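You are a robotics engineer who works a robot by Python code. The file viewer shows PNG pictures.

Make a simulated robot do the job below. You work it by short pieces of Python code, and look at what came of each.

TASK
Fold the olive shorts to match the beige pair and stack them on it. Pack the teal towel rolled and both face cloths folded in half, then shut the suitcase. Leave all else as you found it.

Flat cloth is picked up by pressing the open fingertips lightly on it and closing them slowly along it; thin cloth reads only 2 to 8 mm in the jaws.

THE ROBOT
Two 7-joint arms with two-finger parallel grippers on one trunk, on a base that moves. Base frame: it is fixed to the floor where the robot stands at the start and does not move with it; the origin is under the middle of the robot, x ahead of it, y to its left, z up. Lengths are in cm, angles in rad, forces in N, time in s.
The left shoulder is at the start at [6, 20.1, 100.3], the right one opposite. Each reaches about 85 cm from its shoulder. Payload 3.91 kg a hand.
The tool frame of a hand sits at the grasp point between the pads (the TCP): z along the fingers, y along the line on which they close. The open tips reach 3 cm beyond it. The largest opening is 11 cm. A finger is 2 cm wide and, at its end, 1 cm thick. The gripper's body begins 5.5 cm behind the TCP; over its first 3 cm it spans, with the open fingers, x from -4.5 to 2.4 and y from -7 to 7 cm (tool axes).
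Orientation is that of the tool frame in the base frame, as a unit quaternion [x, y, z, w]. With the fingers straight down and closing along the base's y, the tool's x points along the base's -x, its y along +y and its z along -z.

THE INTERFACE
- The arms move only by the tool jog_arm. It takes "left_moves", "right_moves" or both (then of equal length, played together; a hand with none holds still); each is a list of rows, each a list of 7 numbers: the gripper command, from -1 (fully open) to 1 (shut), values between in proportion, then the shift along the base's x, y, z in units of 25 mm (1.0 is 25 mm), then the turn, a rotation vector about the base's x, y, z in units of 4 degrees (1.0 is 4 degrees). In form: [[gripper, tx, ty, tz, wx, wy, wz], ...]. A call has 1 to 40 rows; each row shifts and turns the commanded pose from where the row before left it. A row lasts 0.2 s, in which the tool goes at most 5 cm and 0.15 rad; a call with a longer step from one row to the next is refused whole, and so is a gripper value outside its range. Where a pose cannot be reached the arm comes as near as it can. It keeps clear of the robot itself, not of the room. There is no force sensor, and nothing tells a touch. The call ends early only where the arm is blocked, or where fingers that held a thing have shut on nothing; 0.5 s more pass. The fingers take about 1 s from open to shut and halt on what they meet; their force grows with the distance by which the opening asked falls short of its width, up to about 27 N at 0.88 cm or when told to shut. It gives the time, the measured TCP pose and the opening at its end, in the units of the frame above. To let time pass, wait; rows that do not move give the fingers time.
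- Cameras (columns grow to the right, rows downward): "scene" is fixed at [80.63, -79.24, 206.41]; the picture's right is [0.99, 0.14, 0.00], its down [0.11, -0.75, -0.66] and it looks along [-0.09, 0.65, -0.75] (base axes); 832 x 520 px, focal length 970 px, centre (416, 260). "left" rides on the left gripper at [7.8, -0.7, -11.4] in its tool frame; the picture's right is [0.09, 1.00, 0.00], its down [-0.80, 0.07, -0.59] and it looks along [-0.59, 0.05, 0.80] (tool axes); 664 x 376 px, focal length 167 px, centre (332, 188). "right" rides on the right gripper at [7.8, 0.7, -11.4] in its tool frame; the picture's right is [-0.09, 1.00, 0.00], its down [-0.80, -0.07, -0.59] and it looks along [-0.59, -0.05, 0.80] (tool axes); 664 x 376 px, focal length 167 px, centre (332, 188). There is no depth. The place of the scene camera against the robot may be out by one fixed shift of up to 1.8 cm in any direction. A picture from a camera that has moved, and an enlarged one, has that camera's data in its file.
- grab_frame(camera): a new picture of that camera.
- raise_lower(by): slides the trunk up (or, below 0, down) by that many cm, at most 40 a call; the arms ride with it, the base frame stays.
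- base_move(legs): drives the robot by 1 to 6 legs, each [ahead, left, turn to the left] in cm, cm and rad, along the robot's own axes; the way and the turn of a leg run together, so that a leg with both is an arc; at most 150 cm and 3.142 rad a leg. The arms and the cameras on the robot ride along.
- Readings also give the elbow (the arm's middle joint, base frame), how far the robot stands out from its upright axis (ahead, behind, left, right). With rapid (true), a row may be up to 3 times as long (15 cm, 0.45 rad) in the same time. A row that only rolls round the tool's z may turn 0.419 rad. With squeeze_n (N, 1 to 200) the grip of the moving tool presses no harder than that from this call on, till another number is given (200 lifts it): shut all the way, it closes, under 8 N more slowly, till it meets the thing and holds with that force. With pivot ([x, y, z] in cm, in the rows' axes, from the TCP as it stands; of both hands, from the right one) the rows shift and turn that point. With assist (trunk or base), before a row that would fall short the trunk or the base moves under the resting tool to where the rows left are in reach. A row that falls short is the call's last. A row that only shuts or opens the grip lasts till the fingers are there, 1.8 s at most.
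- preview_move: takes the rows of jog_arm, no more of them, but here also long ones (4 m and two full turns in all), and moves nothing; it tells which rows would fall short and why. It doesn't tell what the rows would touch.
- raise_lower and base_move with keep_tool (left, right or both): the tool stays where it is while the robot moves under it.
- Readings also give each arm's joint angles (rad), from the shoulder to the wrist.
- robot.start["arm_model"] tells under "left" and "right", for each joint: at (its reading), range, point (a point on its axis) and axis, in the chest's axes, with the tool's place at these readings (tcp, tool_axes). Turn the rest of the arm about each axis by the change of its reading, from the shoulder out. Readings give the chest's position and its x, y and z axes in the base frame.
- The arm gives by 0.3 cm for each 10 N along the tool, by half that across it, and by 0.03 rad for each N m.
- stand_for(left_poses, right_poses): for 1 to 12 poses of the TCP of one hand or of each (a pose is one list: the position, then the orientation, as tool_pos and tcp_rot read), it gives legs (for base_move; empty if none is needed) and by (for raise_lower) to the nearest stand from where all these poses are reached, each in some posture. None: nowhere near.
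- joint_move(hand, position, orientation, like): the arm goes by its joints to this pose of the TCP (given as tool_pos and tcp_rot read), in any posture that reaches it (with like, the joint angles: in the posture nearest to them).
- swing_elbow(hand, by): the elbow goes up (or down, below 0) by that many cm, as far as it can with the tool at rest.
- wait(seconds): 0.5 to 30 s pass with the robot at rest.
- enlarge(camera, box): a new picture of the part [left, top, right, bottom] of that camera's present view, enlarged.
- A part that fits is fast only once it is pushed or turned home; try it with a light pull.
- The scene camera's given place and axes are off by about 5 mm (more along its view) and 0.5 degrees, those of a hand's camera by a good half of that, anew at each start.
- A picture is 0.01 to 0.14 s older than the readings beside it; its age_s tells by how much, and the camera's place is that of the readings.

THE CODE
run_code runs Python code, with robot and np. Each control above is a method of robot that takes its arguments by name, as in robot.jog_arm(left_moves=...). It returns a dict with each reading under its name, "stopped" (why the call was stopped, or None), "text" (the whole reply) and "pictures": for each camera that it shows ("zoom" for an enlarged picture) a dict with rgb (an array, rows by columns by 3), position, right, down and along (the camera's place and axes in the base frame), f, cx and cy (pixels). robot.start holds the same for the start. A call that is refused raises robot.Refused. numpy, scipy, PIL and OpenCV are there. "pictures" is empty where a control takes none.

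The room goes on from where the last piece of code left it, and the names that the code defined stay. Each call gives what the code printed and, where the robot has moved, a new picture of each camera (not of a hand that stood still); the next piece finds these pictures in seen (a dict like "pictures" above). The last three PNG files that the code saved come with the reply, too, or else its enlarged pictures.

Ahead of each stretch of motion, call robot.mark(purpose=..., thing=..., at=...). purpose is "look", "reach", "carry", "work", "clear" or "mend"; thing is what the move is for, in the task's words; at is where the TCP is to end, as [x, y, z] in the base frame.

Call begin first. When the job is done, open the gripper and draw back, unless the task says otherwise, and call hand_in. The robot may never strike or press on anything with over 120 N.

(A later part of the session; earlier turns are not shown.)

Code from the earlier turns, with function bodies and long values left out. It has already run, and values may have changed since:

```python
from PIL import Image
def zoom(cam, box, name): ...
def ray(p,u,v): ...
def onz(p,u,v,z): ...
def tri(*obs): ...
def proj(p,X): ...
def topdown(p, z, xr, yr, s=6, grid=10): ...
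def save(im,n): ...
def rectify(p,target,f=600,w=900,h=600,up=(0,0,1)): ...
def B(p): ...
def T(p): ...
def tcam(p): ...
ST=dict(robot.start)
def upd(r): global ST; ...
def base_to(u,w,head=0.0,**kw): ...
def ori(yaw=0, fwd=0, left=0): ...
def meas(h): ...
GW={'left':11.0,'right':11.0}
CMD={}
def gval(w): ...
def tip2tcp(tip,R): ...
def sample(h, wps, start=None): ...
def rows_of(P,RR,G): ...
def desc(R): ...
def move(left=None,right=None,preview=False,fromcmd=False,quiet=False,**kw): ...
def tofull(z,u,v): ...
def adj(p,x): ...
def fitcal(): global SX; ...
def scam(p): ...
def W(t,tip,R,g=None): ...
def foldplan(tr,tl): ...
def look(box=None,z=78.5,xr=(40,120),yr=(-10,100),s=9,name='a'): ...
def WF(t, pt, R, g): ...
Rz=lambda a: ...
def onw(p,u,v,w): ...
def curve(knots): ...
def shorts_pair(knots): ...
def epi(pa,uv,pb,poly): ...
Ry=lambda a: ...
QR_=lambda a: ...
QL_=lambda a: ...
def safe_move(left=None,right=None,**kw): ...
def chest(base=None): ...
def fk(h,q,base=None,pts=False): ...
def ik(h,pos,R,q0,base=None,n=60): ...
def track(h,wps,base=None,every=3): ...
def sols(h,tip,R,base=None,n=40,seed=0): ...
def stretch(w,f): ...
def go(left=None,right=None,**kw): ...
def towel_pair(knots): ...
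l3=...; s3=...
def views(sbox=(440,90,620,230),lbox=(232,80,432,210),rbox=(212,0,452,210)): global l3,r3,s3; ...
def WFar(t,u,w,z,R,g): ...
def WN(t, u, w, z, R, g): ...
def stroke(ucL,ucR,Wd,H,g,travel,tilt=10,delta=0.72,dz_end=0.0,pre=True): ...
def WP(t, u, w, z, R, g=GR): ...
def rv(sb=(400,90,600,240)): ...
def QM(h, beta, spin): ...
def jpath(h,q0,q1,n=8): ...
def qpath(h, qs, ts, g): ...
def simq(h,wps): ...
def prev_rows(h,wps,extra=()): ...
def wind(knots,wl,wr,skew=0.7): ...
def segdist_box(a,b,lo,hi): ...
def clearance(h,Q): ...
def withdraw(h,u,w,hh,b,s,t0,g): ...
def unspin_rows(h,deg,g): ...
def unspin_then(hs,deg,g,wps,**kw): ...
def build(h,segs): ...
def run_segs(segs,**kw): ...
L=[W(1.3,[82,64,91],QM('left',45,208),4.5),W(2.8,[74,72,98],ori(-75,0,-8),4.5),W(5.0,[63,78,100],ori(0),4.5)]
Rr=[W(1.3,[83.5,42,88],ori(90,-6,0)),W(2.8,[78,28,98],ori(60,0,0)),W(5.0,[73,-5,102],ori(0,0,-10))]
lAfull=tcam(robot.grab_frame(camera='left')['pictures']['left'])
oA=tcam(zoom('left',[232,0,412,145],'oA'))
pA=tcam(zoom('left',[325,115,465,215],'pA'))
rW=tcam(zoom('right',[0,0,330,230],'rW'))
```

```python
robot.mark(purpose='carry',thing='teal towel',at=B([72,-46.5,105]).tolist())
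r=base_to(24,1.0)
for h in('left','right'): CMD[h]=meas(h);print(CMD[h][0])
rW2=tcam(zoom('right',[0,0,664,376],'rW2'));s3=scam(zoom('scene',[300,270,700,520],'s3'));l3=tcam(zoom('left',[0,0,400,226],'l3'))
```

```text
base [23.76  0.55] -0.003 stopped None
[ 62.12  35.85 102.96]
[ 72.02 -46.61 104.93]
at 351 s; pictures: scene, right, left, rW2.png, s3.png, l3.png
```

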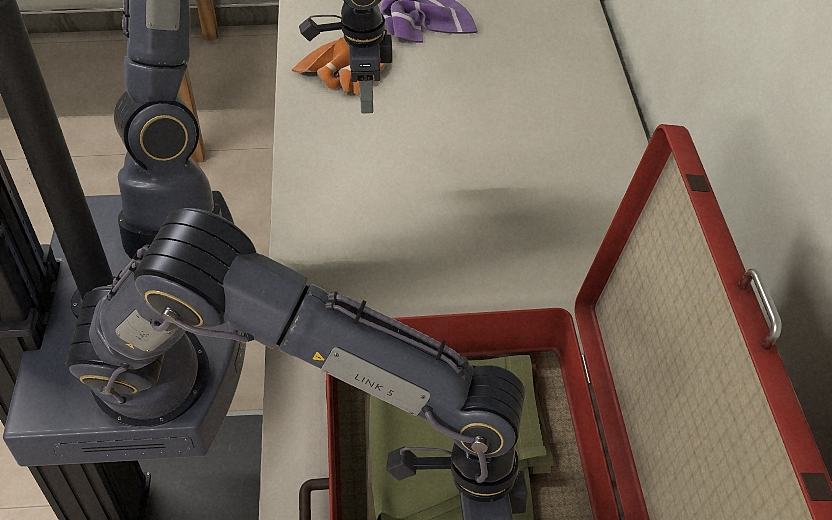

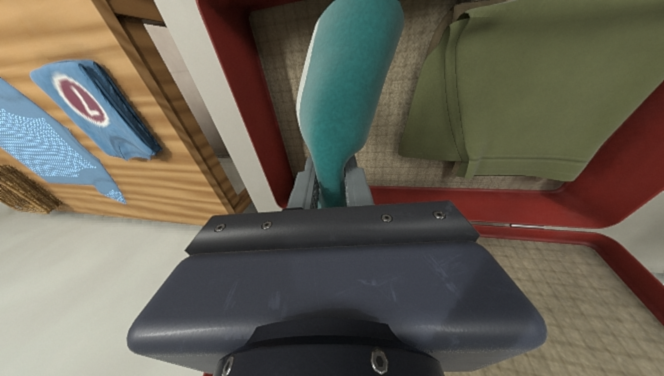

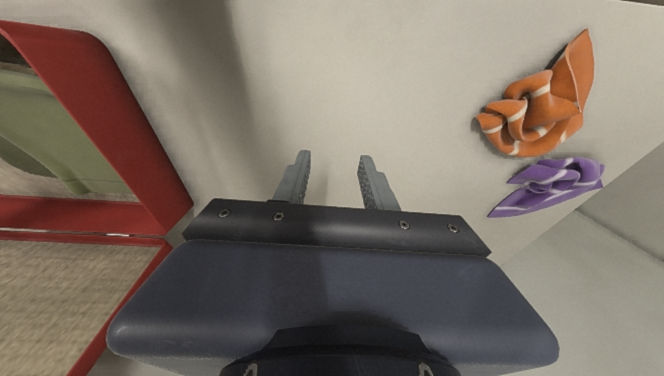

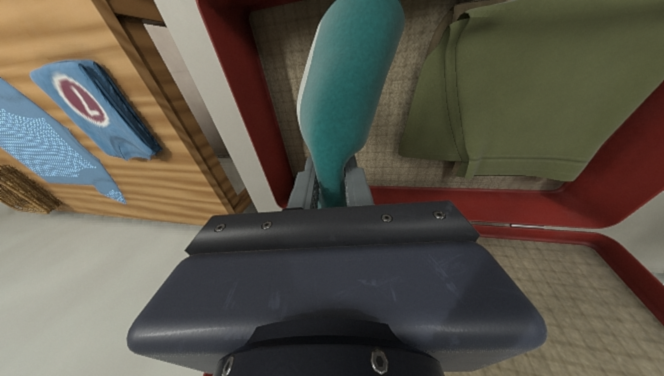

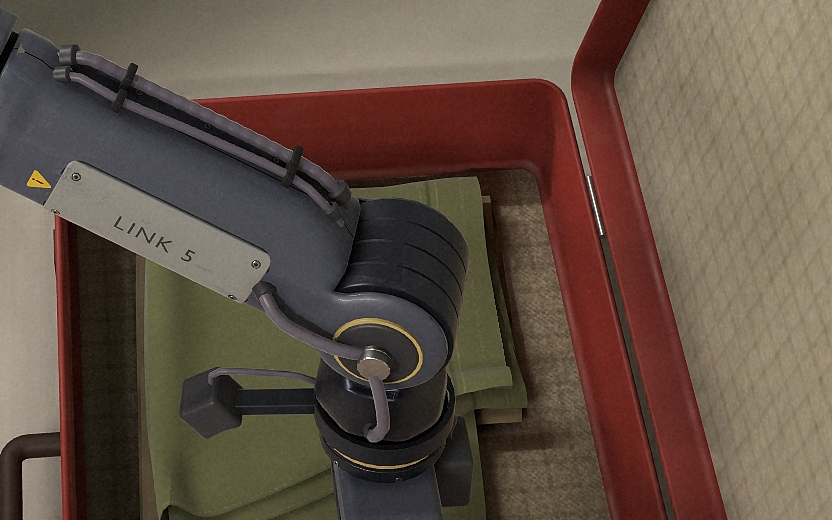

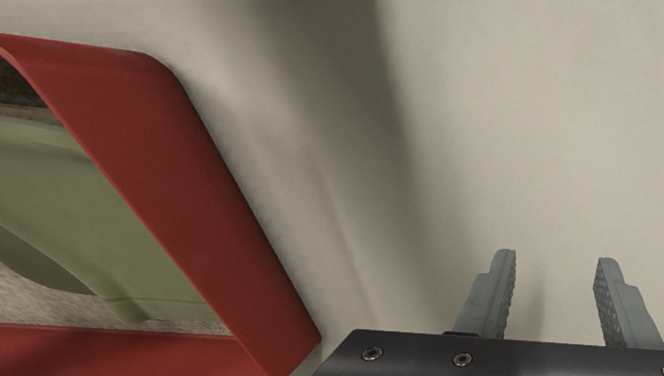

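```python
lB=tcam(zoom('left',[455,15,625,230],'lB'))
print('floor',onz(rW2,248,15,78.5).round(1),onz(rW2,290,165,78.5).round(1),onz(rW2,400,187,78.5).round(1))
print('rim',onz(rW2,198,5,88.7).round(1),onz(rW2,276,207,88.7).round(1),onz(rW2,240,115,88.7).round(1))
print('shorts',onz(rW2,398,153,80).round(1),onz(rW2,415,80,80).round(1),onz(rW2,455,5,81).round(1))
print(tri((rW,125,60),(rW2,248,13)))
rz=tcam(zoom('right',[170,0,470,220],'rz'))
```

```text
floor [ 56.1 -64.8  78.5] [ 85.3 -64.3  78.5] [ 91.3 -34.9  78.5]
rim [ 56.7 -65.5  88.7] [ 91.5 -65.5  88.7] [ 69.8 -65.6  88.7]
shorts [ 81.  -37.1  80. ] [ 67.4 -36.2  80. ] [ 59.1 -33.1  81. ]
(array([ 55.65, -65.08,  77.77]), [0.07, 0.07])
at 351 s; pictures: lB.png, rz.png
```

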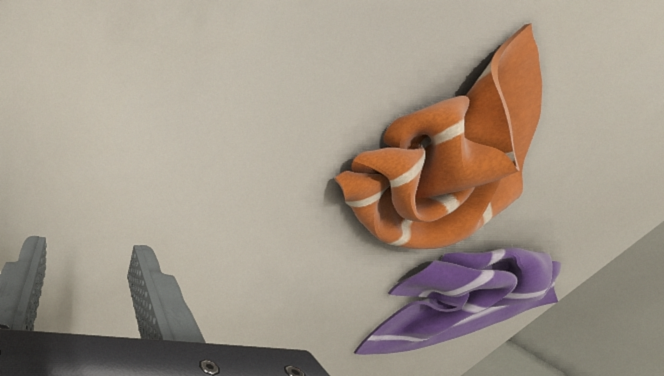

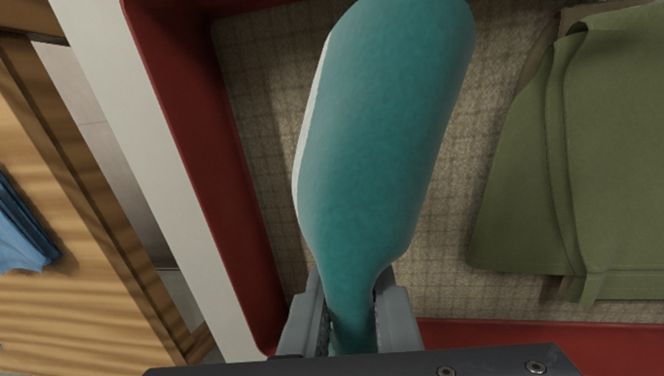

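```python
wp=[W(1.2,[73.2,-47.5,94],ori(0,0,-8)),W(2.2,[73.4,-51.5,88],ori(0,0,-10)),W(3.2,[73.4,-56.5,83.3],ori(0,0,-18)),W(4.4,[73.4,-60.6,81.2],ori(0,0,-32))]
track('right',wp,every=5);Qs,_=simq('right',wp);print(clearance('right',Qs))
robot.mark(purpose='carry',thing='teal towel',at=B(wp[-1][1]).tolist())
r=go(None,wp,fromcmd=True)
r3=tcam(zoom('right',[132,0,532,226],'r3'))
```

```text
right 5 [ 0.27  0.59 -0.25  1.36 -0.36  1.01 -0.3 ] 0.0 [ 48. -34. 134.]
right 10 [ 0.36  0.72 -0.25  1.32 -0.36  0.88 -0.34] 0.0 [ 51. -36. 131.]
right 15 [ 0.4   0.85 -0.32  1.25 -0.42  0.75 -0.31] 0.0 [ 53. -37. 127.]
right 20 [ 0.31  0.98 -0.52  1.25 -0.56  0.57 -0.1 ] 0.0 [ 57. -34. 124.]
right 22 [ 0.29  1.01 -0.58  1.25 -0.59  0.54 -0.05] 0.0 [ 57. -33. 123.]
[12.14 29.09 19.1  15.41 23.14 45.39]
right at [ 73.37 -58.95  83.79] err [-0.03  0.06  0.05] rot err [-0.  -0.2  0. ] width 2.13 q [ 0.28  1.   -0.58  1.26 -0.59  0.53 -0.05]
at 356 s; pictures: scene, right, r3.png
```

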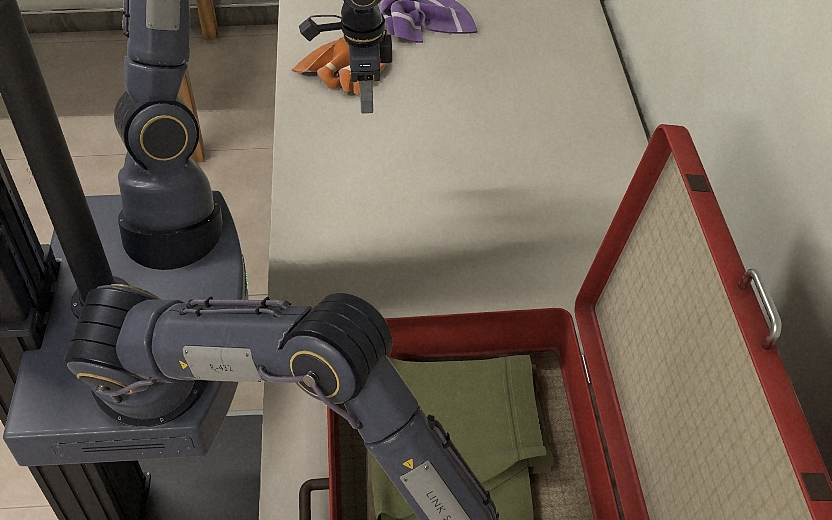

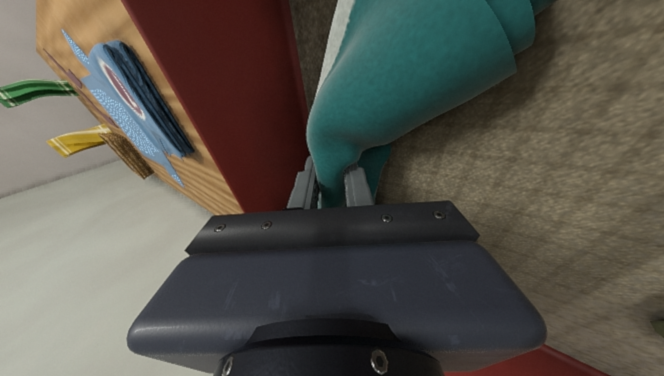

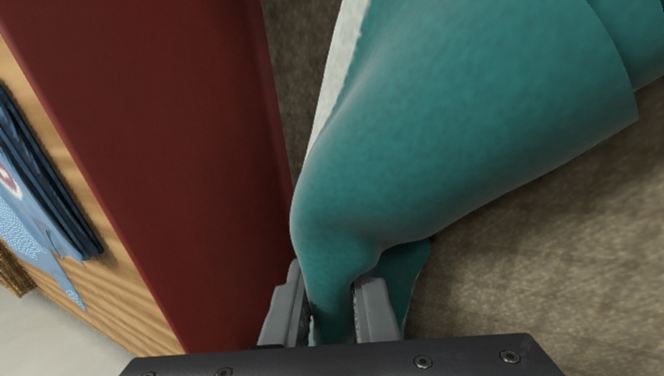

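```python
rf=tcam(seen['right'])
for px,z in [((515,72),80),((485,0),83),((533,45),81),((555,0),81),((440,112),80),((380,143),80),((338,0),80),((312,110),81),((388,148),78.8),((375,197),78.8)]: print(px,onz(rf,*px,z).round(1))
print(rf['position'])
```

```text
(515, 72) [ 66.6 -50.   80. ]
(485, 0) [ 64.2 -52.2  83. ]
(533, 45) [ 65.6 -50.   81. ]
(555, 0) [ 64.3 -50.   81. ]
(440, 112) [ 68.5 -52.7  80. ]
(380, 143) [ 71.  -56.3  80. ]
(338, 0) [ 62.4 -59.6  80. ]
(312, 110) [ 68.4 -62.1  81. ]
(388, 148) [ 71.8 -55.9  78.8]
(375, 197) [ 77.8 -56.7  78.8]
[ 65.47 -52.3   92.99]
at 356 s; pictures: none, as the robot has not moved
```

```python
wp=[W(1.8,[73.4,-60.0,85.5],ori(0,0,2))]
robot.mark(purpose='mend',thing='teal towel',at=B(wp[-1][1]).tolist())
r=go(None,wp,fromcmd=True)
rf=tcam(robot.grab_frame(camera='right')['pictures']['right'])
r3=tcam(zoom('right',[132,0,532,226],'r3'))
```

```text
right at [ 73.36 -60.16  88.51] err [-0.04 -0.05  0.01] rot err [ 0.1 -0.2  0.1] width 2.13 q [ 0.7   0.95 -0.07  0.81 -0.19  1.17 -0.69]
at 358 s; pictures: scene, right, r3.png
```

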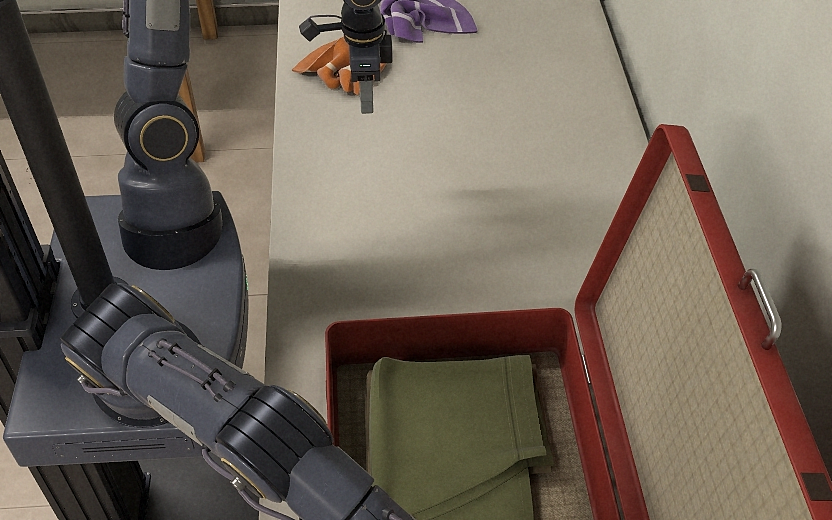

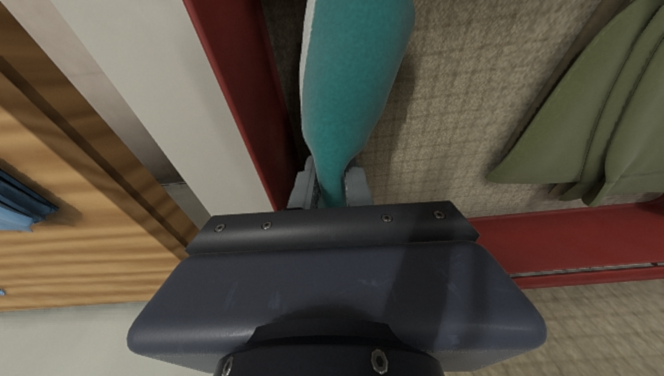

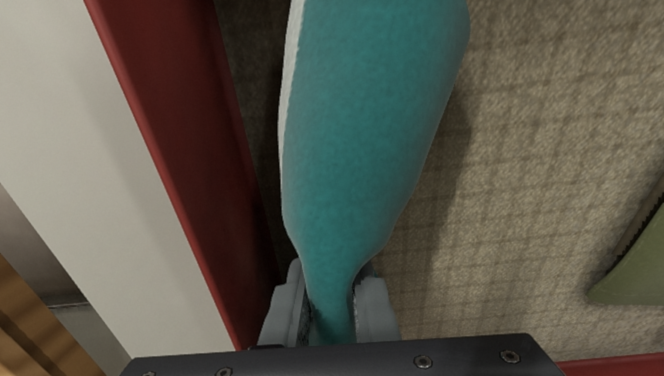

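```python
Qp=ori(0,0,-9)
wp=[W(1.6,[73.4,-60.6,80.5],Qp)]
robot.mark(purpose='carry',thing='teal towel',at=B(wp[-1][1]).tolist())
r=go(None,wp,fromcmd=True)
r3=tcam(zoom('right',[132,0,532,226],'r3'))
if r and not r['stopped']:
    GW['right']=2.0
    wp=[W(1.2,[73.4,-60.4,80.6],Qp,5.4),W(1.6,[73.4,-60.3,80.8],Qp,5.6),W(2.6,[73.4,-59.3,87],Qp,5.6),W(4.0,[68,-52,100],ori(0,0,-4),4.5)]
    robot.mark(purpose='clear',thing='teal towel',at=B(wp[-1][1]).tolist())
    r=go(None,wp,fromcmd=True)
    rz=tcam(zoom('right',[132,0,532,226],'rz'))
```

```text
right at [ 73.4  -60.1   83.64] err [-0.    0.03  0.18] rot err [-0.2 -0.   0. ] width 2.11 q [ 0.62  0.98 -0.18  0.97 -0.3   0.88 -0.54]
right at [ 67.99 -51.72 103.01] err [-0.01  0.07  0.02] rot err [ 0.1 -0.   0.2] width 4.51 q [ 0.44  0.45 -0.18  1.34 -0.3   1.13 -0.5 ]
at 365 s; pictures: scene, right, r3.png, rz.png
```

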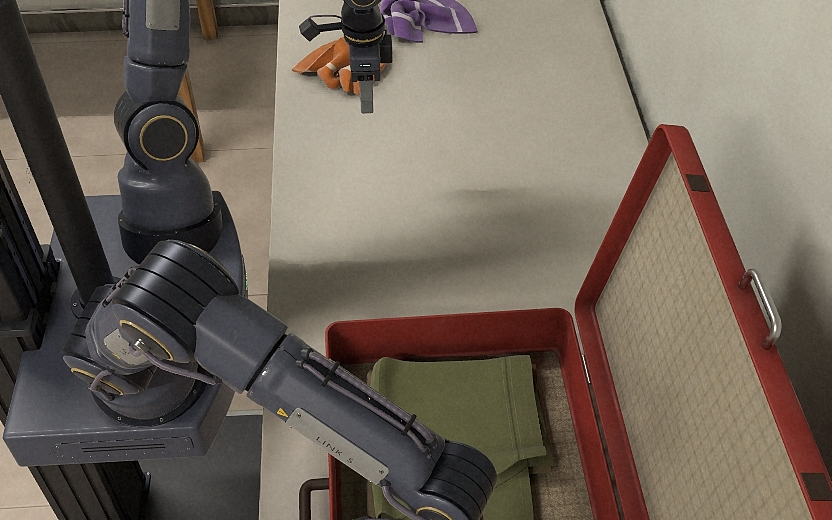

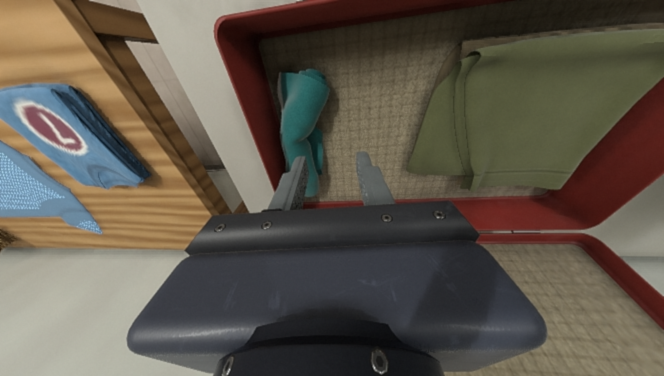

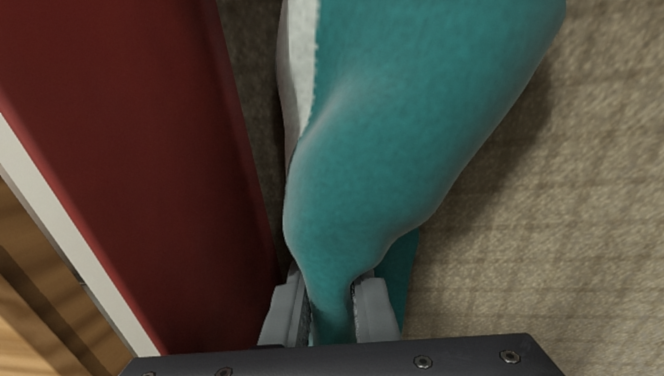

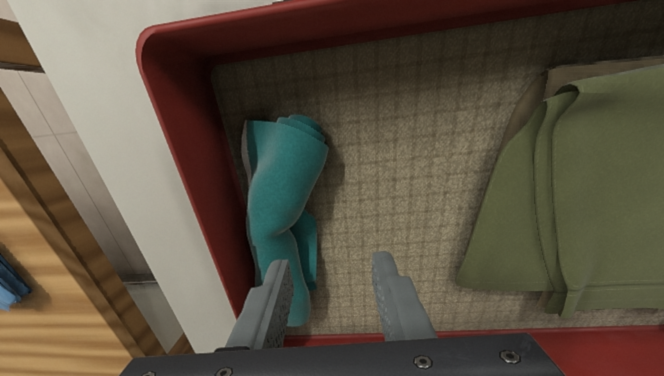

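```python
rz=tcam(zoom('right',[250,55,370,205],'rz'))
print(rz['rgb'].shape)
im=topdown(tcam(seen['right']),81,(52,95),(-70,-30),16,True) if 0 else None
```

```text
(376, 664, 3)
at 365 s; pictures: rz.png
```

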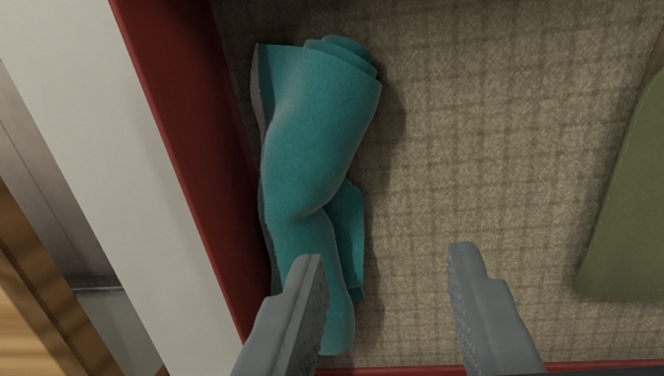

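```python
save(topdown(rz,80.5,(52,95),(-70,-45),18,5),'td')
for px,z in [((256,43),80),((380,85),80.5),((340,36),81),((360,192),78.8),((362,300),78.8),((352,345),80.5),((325,355),80.5),((325,207),80.5),((262,190),80.5)]: print(px,onz(rz,*px,z).round(1))
```

```text
(256, 43) [ 60.4 -61.7  80. ]
(380, 85) [ 63.5 -53.4  80.5]
(340, 36) [ 60.4 -55.7  81. ]
(360, 192) [ 71.3 -56.   78.8]
(362, 300) [ 82.2 -57.1  78.8]
(352, 345) [ 86.5 -58.5  80.5]
(325, 355) [ 87.8 -61.6  80.5]
(325, 207) [ 71.9 -58.8  80.5]
(262, 190) [ 70.1 -63.8  80.5]
at 365 s; pictures: td.png
```

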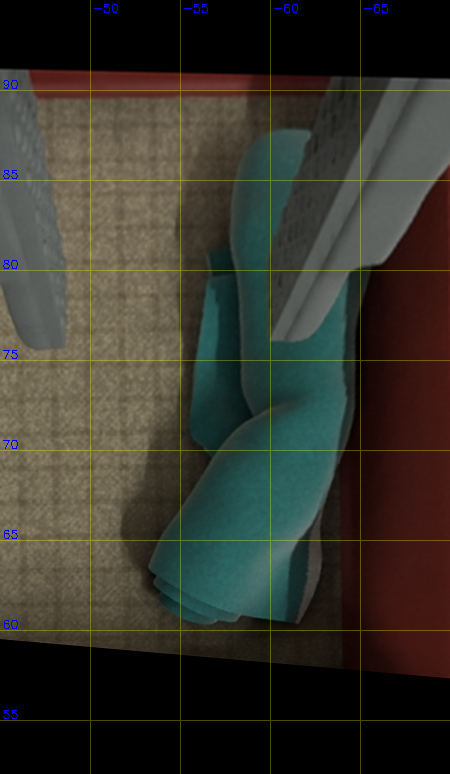

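```python
Qa=ori(0,0,-6);Qp=ori(0,0,-10)
wp=[W(1.4,[63.6,-57.2,89],Qa,10.3),W(2.0,[63.4,-57.8,84],Qa,10.3),W(3.0,[63.4,-58.0,79.8],Qa,10.3)]
robot.mark(purpose='mend',thing='teal towel',at=B(wp[-1][1]).tolist())
r=go(None,wp,fromcmd=True)
r3=tcam(zoom('right',[132,0,532,226],'r3'))
```

```text
right at [ 63.37 -57.69  82.81] err [-0.03 -0.    0.03] rot err [0.1 0.2 0.2] width 10.32 q [ 0.69  0.77 -0.2   1.41 -0.27  0.65 -0.63]
at 368 s; pictures: scene, right, r3.png
```

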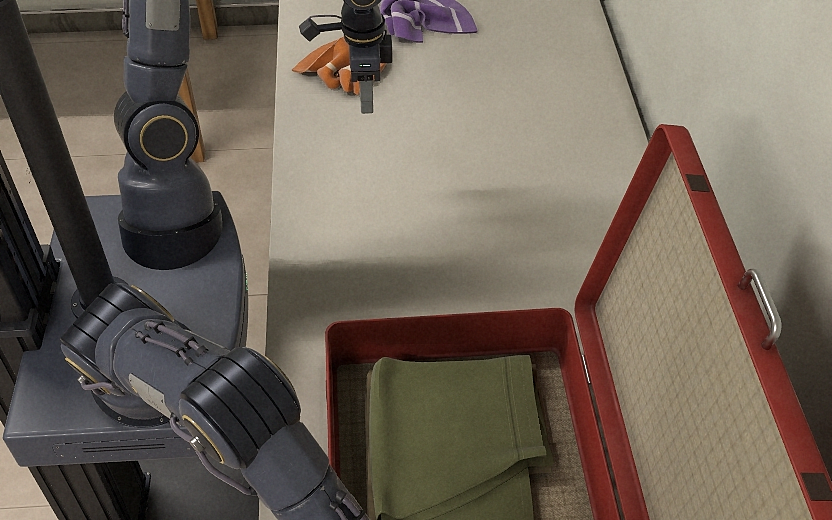

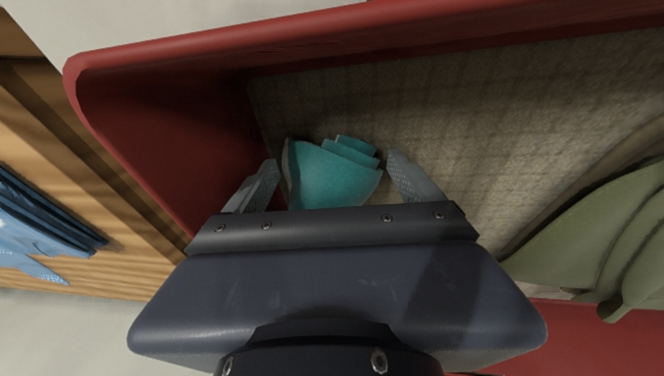

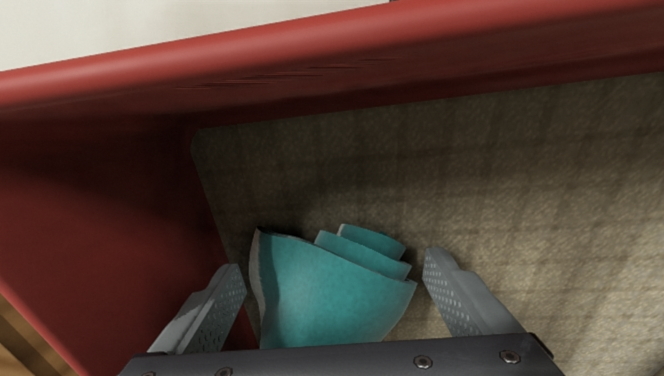

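```python
wp=[W(1.0,[63.4,-59.4,79.9],ori(0,0,-8),7.4),W(2.2,[63.4,-61.1,80.4],Qp,4.0),W(2.8,[63.4,-61.2,80.5],Qp,3.8)]
r=go(None,wp,fromcmd=True)
r3=tcam(zoom('right',[132,0,532,226],'r3'))
if r and not r['stopped']:
    wp=[W(0.8,[63.4,-60.5,80.6],Qp,5.6),W(1.2,[63.4,-60.2,80.9],Qp,6.0),W(2.2,[63.6,-59.2,87],Qp,6.0),W(3.8,[66,-49,100],ori(0,0,-4),4.5)]
    robot.mark(purpose='clear',thing='teal towel',at=B(wp[-1][1]).tolist())
    r=go(None,wp,fromcmd=True)
    rz=tcam(zoom('right',[230,55,350,215],'rz'))
    save(topdown(rz,80.5,(52,95),(-70,-45),14,5),'td')
```

```text
right at [ 63.41 -60.65  83.41] err [ 0.01  0.02 -0.04] rot err [-0.2  0.1  0.2] width 3.62 q [ 0.69  0.78 -0.24  1.36 -0.3   0.63 -0.62]
right at [ 66.   -48.7  103.03] err [-0.    0.09  0.04] rot err [-0.2 -0.  -0.3] width 4.51 q [ 0.36  0.36 -0.22  1.5  -0.32  1.07 -0.44]
at 382 s; pictures: scene, right, r3.png, rz.png, td.png
```

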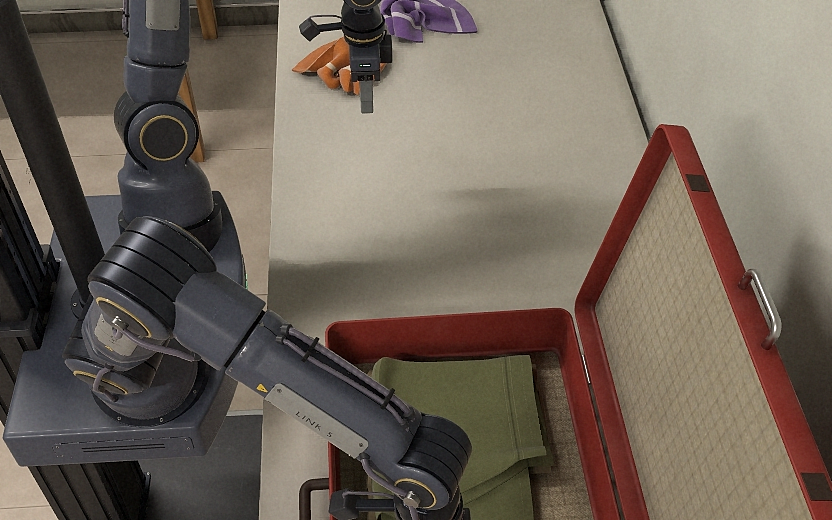

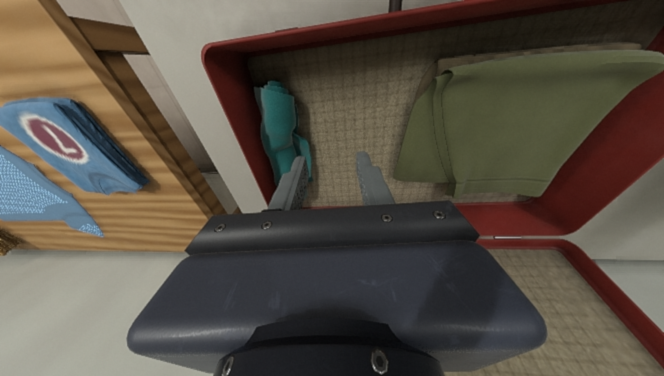

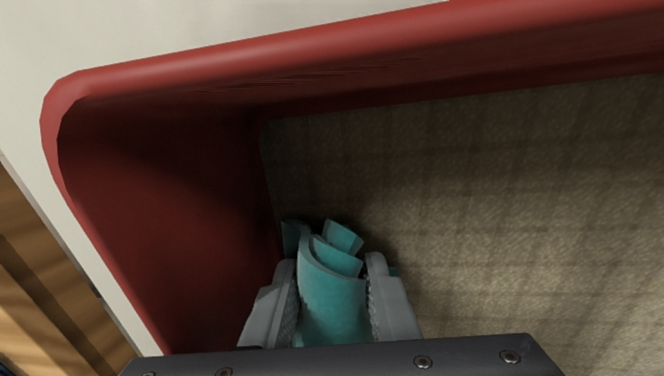

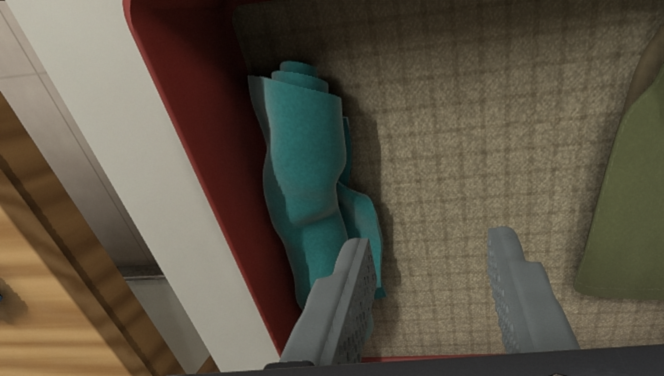

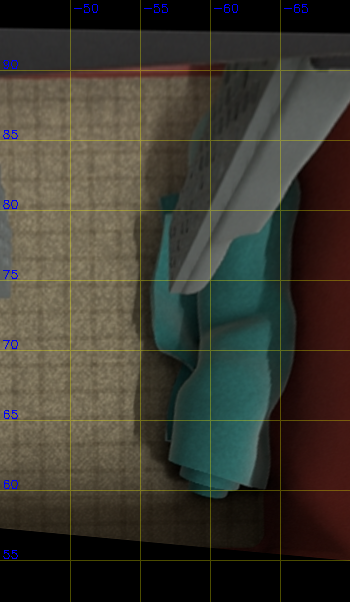

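```python
sf=scam(robot.grab_frame(camera='scene')['pictures']['scene'])
print('legs',onz(sf,200,160,0).round(0),onz(sf,212,38,0).round(0),'wall foot',onz(sf,240,28,0).round(0))
print('left wall foot',onz(lAfull,490,180,0).round(0),onz(lAfull,615,10,0).round(0),'table end',onz(lAfull,555,0,78).round(0),onz(lAfull,432,210,78).round(0))
sO=scam(zoom('scene',[280,15,420,105],'sO'))
lB2=tcam(zoom('left',[465,20,615,165],'lB2'))
lF=tcam(robot.grab_frame(camera='left')['pictures']['left'])
print(ST['stands out'],T(ST['left_elbow']),T(ST['right_elbow']))
```

```text
legs [ 10. 133.   0.] [ 10. 196.   0.] wall foot [ 19. 202.   0.]
left wall foot [120. 214.   0.] [ 22. 210.   0.] table end [ 45. 109.  78.] [ 87. 110.  78.]
[47.0, 29.0, 41.0, 54.0] [ 35.4   34.13 139.9 ] [ 41.02 -34.34 137.5 ]
at 382 s; pictures: sO.png, lB2.png
```

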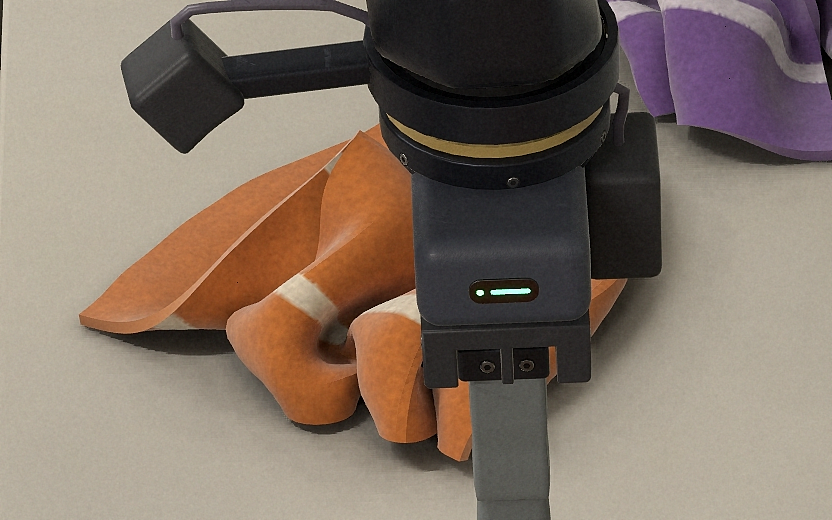

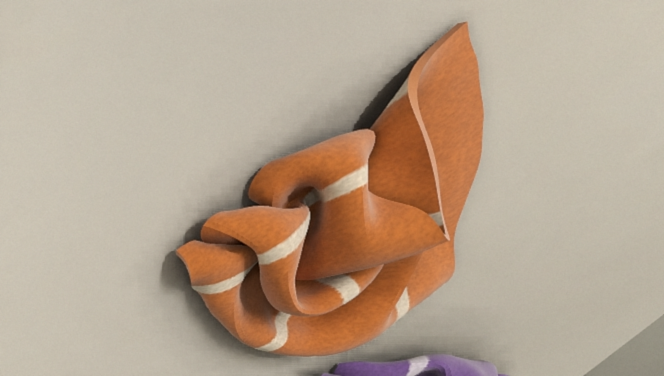

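```python
print('O1',tri((sO,80,320),(lB2,466,23)))
print('apex',tri((sO,360,131),(lB2,447,238),(oA,343,200)))
print('stripe2',tri((sO,332,168),(lB2,440,217)))
print('stripe1',tri((sO,170,318),(lB2,408,85),(oA,277,28)))
print('c3',tri((sO,465,455),(lB2,178,252),(oA,172,240)))
print('c3b',tri((sO,405,440),(lB2,203,232),(oA,172,200)))
save(topdown(oA,80,(44,72),(62,90),25,5),'td')
oZ=oA['rgb'][100:330,200:460];Image.fromarray(oZ).resize((1040,920),Image.BICUBIC).save('oZ.png')
```

```text
O1 (array([46.33, 76.13, 76.78]), [0.46, 0.46])
apex (array([57.05, 76.68, 84.3 ]), [0.48, 0.3, 0.29])
stripe2 (array([56.2 , 85.36, 76.55]), [0.37, 0.37])
stripe1 (array([49.7 , 72.33, 79.6 ]), [0.62, 0.33, 0.33])
c3 (array([60.47, 64.61, 78.89]), [0.34, 0.4, 0.1])
c3b (array([58.42, 65.13, 79.34]), [0.35, 0.38, 0.37])
at 382 s; pictures: td.png, oZ.png
```

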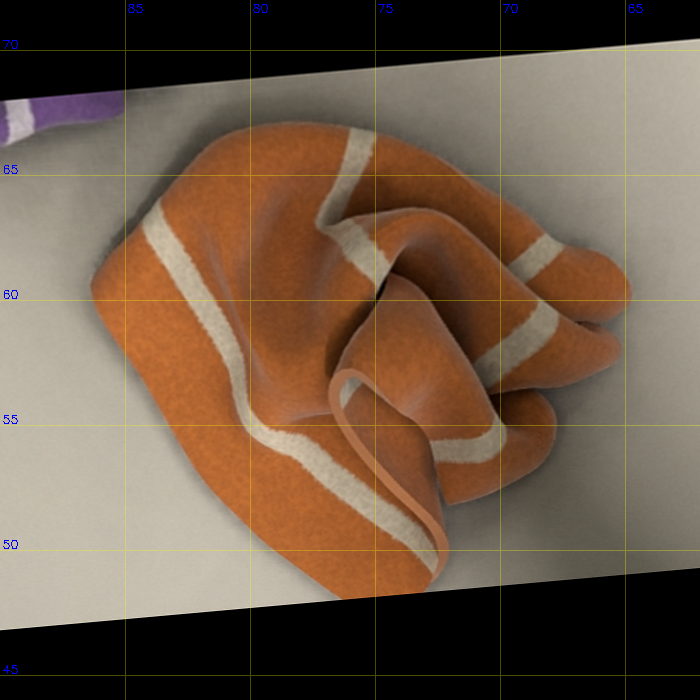

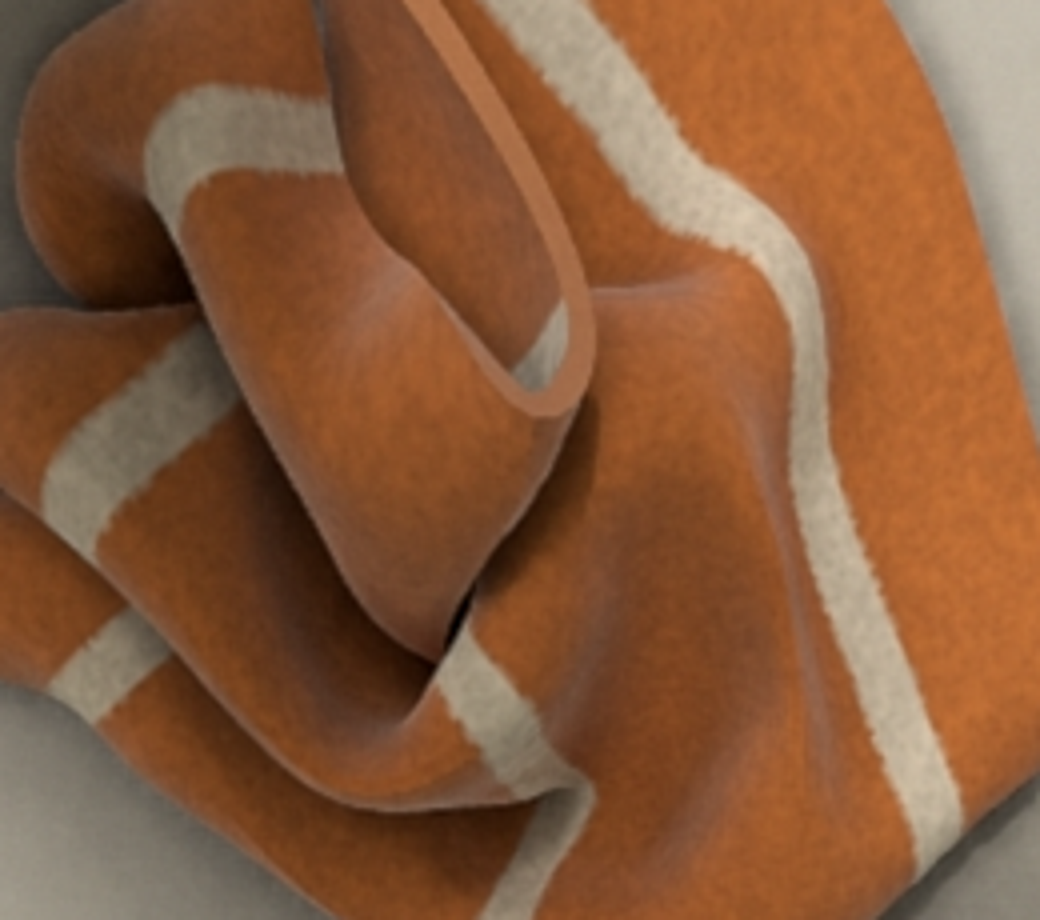

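```python
print('O2',tri((lB2,373,132),(oA,276,88),(sO,228,322)))
print('str3',tri((lB2,367,177),(oA,283,132),(sO,287,281)))
print('C',tri((lB2,250,188),(oA,208,160),(sO,315,425)))
print(meas('left')[0],meas('right')[0])
```

```text
O2 (array([52.02, 72.23, 79.47]), [0.39, 0.18, 0.47])
str3 (array([54.24, 72.78, 80.69]), [0.28, 0.36, 0.42])
C (array([55.56, 67.51, 78.32]), [0.36, 0.12, 0.38])
[ 62.12  35.88 102.95] [ 66.   -48.7  103.03]
at 382 s; pictures: none, as the robot has not moved
```

```python
robot.mark(purpose='reach',thing='orange face cloth',at=B([49,98,103]).tolist())
r=base_to(10.5,63)
for h in('left','right'): CMD[h]=meas(h);print(CMD[h][0])
lC=tcam(robot.grab_frame(camera='left')['pictures']['left']);rC=tcam(robot.grab_frame(camera='right')['pictures']['right'])
print(proj(lC,[57,75,80]),proj(lC,[77,96,80]),proj(rC,[57,75,80]))
sO=scam(zoom('scene',[280,15,420,105],'sO'))
```

```text
base [10.03 63.13] 0.007 stopped None
[ 48.16  98.47 102.96]
[ 52.67  13.89 102.98]
[219.89 147.58] [314.1  217.95] [703.9  116.36]
at 385 s; pictures: scene, right, left, sO.png
```

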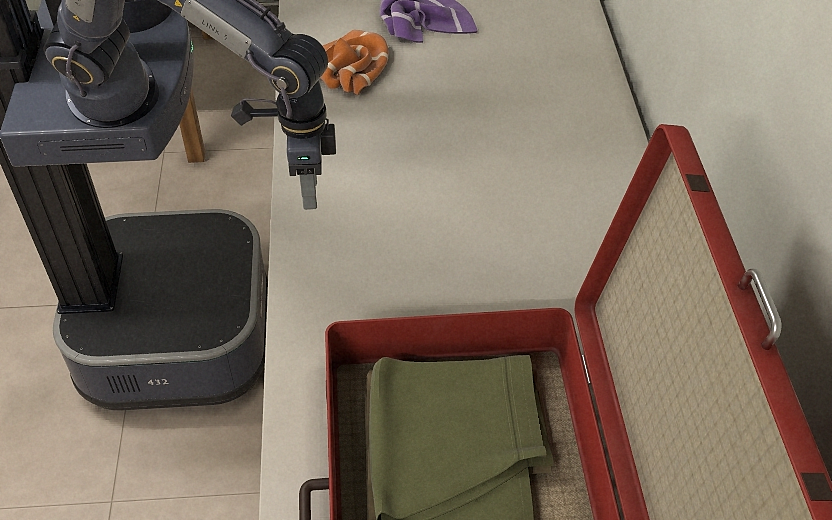

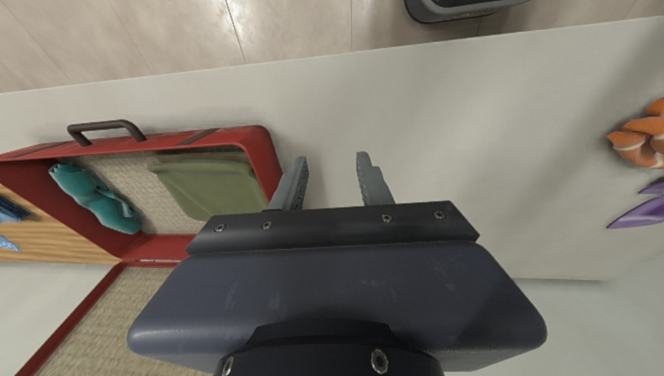

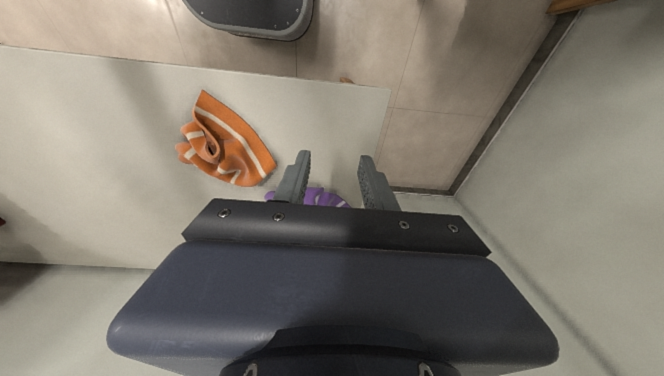

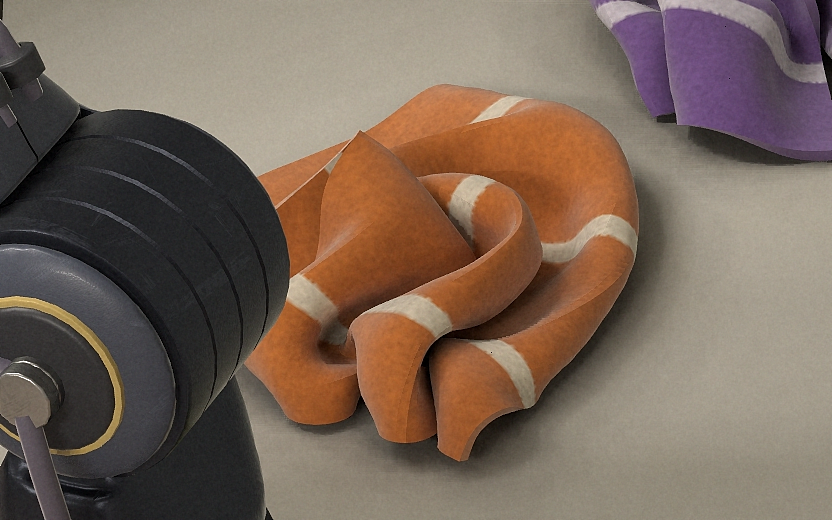

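```python
oC=tcam(zoom('left',[160,82,290,195],'oC'))
rR=tcam(zoom('right',[30,140,170,250],'rR'))
save(topdown(oC,78.6,(43,70),(62,90),25,5),'td')
```

```text
at 385 s; pictures: oC.png, rR.png, td.png
```

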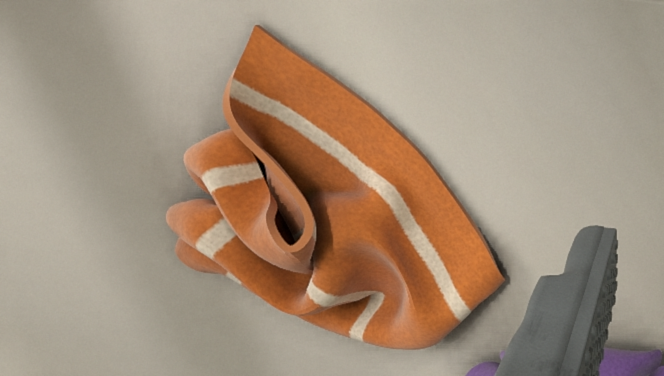

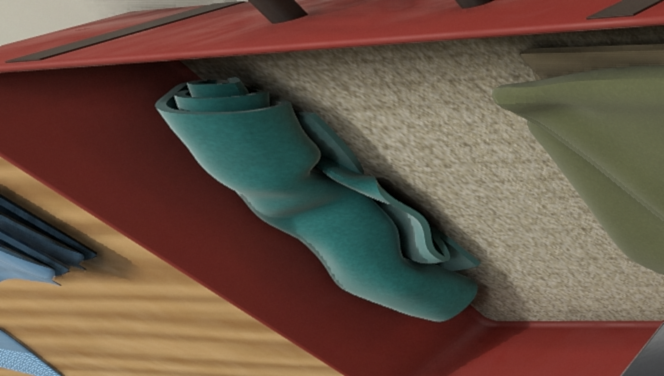

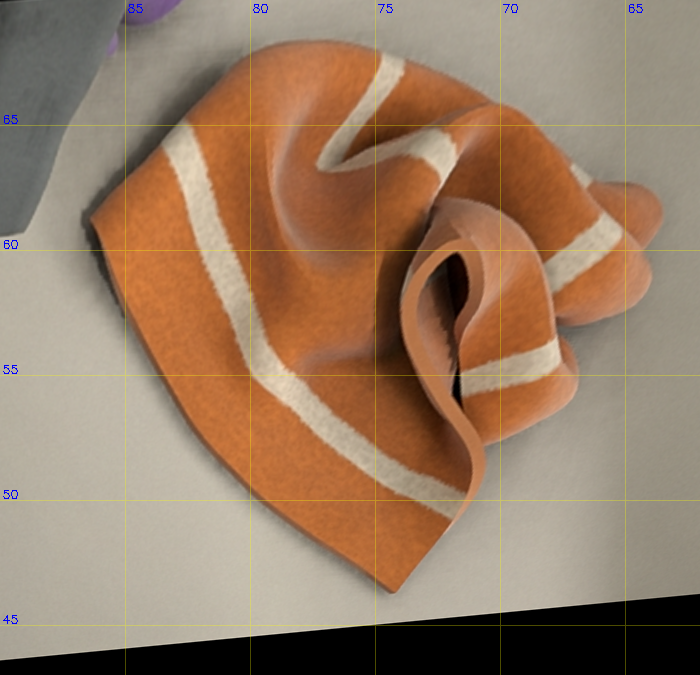

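```python
Q1=ori(8);t1=[49.3,75.3,78.15]
L=[W(1.6,[49,80,88],ori(6),4.5),W(2.4,[49.3,75.5,82],Q1,4.5),W(3.4,t1,Q1,4.5)]
Rr=[W(3.4,[53,52,94],ori(0,0,0),4.5)]
for h,w in(('left',L),('right',Rr)): track(h,w,every=8)
robot.mark(purpose='reach',thing='orange face cloth',at=B(L[-1][1]).tolist())
r=go(L,Rr,fromcmd=True,squeeze_n=200)
l3=tcam(zoom('left',[232,80,432,210],'l3'));r3=tcam(zoom('right',[352,40,572,200],'r3'))
```

```text
left 8 [-0.05  0.58  0.08  2.07 -0.68  0.65  0.8 ] 0.0 [ 34.  92. 136.]
left 16 [-0.21  0.91 -0.07  2.01 -0.83  0.4   1.09] 0.0 [ 42.  85. 131.]
left 17 [-0.21  0.92 -0.07  2.01 -0.83  0.39  1.09] 0.0 [ 42.  85. 130.]
right 8 [ 0.05  0.34 -0.15  1.83 -0.41  0.94  0.05] 0.0 [ 28.  31. 139.]
right 16 [-0.33  0.56 -0.05  1.87 -0.42  0.85  0.59] 0.0 [ 33.  39. 138.]
right 17 [-0.33  0.57 -0.05  1.87 -0.42  0.85  0.6 ] 0.0 [ 34.  39. 138.]
left at [49.31 75.39 81.31] err [0.01 0.09 0.16] rot err [-0.1  0.  -0.2] width 4.4 q [-0.22  0.91 -0.08  2.02 -0.82  0.39  1.08]
right at [52.96 52.11 97.01] err [-0.04  0.11  0.01] rot err [-0.3  0.  -0. ] width 4.51 q [-0.35  0.57 -0.06  1.87 -0.42  0.85  0.6 ]
at 389 s; pictures: scene, right, left, l3.png, r3.png
```

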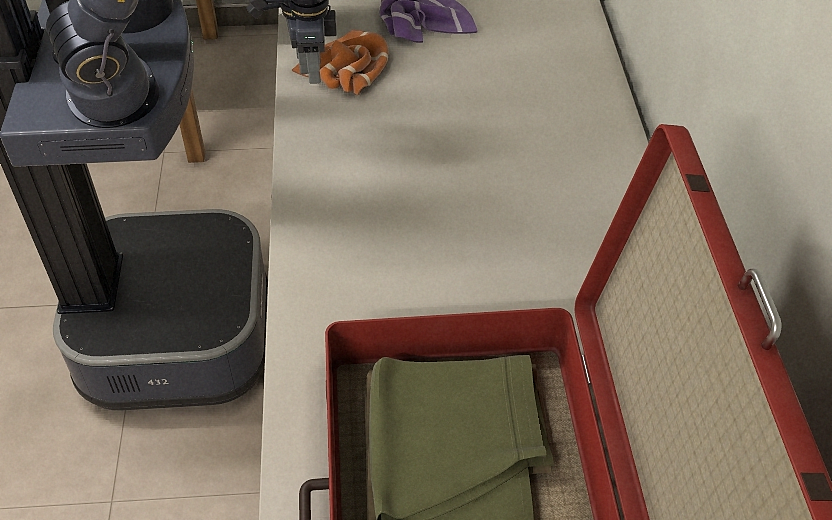

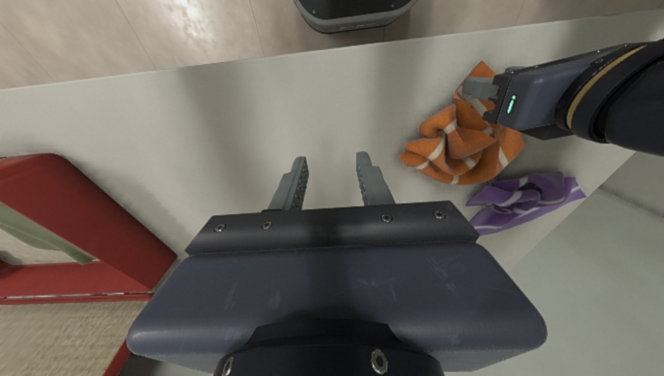

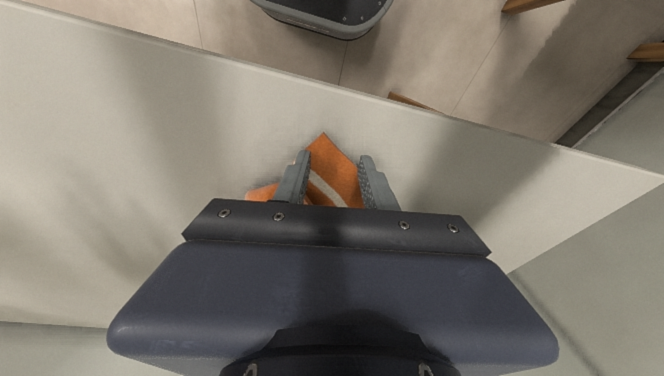

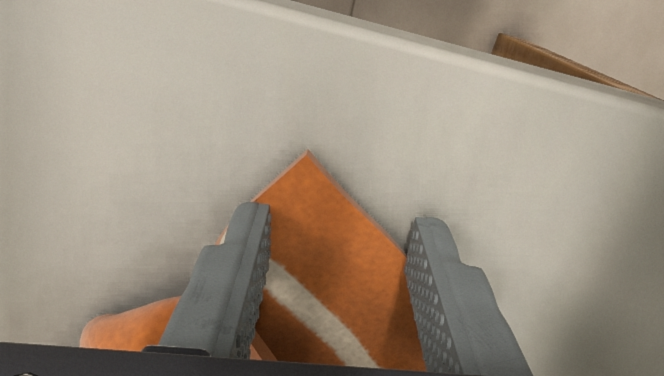

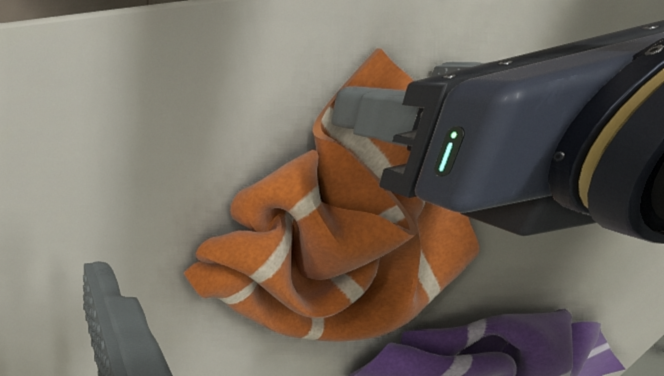

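```python
t1=[49.3,75.3,78.05]
L=[W(0.2,t1,Q1,4.5),W(1.8,t1,Q1,1.5),W(2.2,t1,Q1,0),W(2.8,t1,Q1,0)]
r=go(L,None,fromcmd=True)
l3=tcam(zoom('left',[232,80,432,210],'l3'))
if r and ST['left_gripper_width']>0.2:
    L=[W(0.8,[49.3,77,83],ori(2)),W(2.4,[49.5,88,87],ori(-30))]
    robot.mark(purpose='work',thing='orange face cloth',at=B(L[-1][1]).tolist())
    r=go(L,None,fromcmd=True)
r3=tcam(zoom('right',[372,40,612,210],'r3'));s3=scam(zoom('scene',[280,5,420,105],'s3'))
```

```text
left at [49.32 75.31 81.3 ] err [0.02 0.01 0.25] rot err [-0.1 -0.1 -0.2] width 0.66 q [-0.22  0.91 -0.08  2.02 -0.81  0.39  1.08]
left at [49.53 88.12 89.92] err [ 0.03  0.12 -0.08] rot err [ 0.1  0.2 -0. ] width 0.35 q [ 0.28  0.53  0.19  2.05 -0.77  0.67 -0.  ]
at 401 s; pictures: scene, left, l3.png, r3.png, s3.png
```

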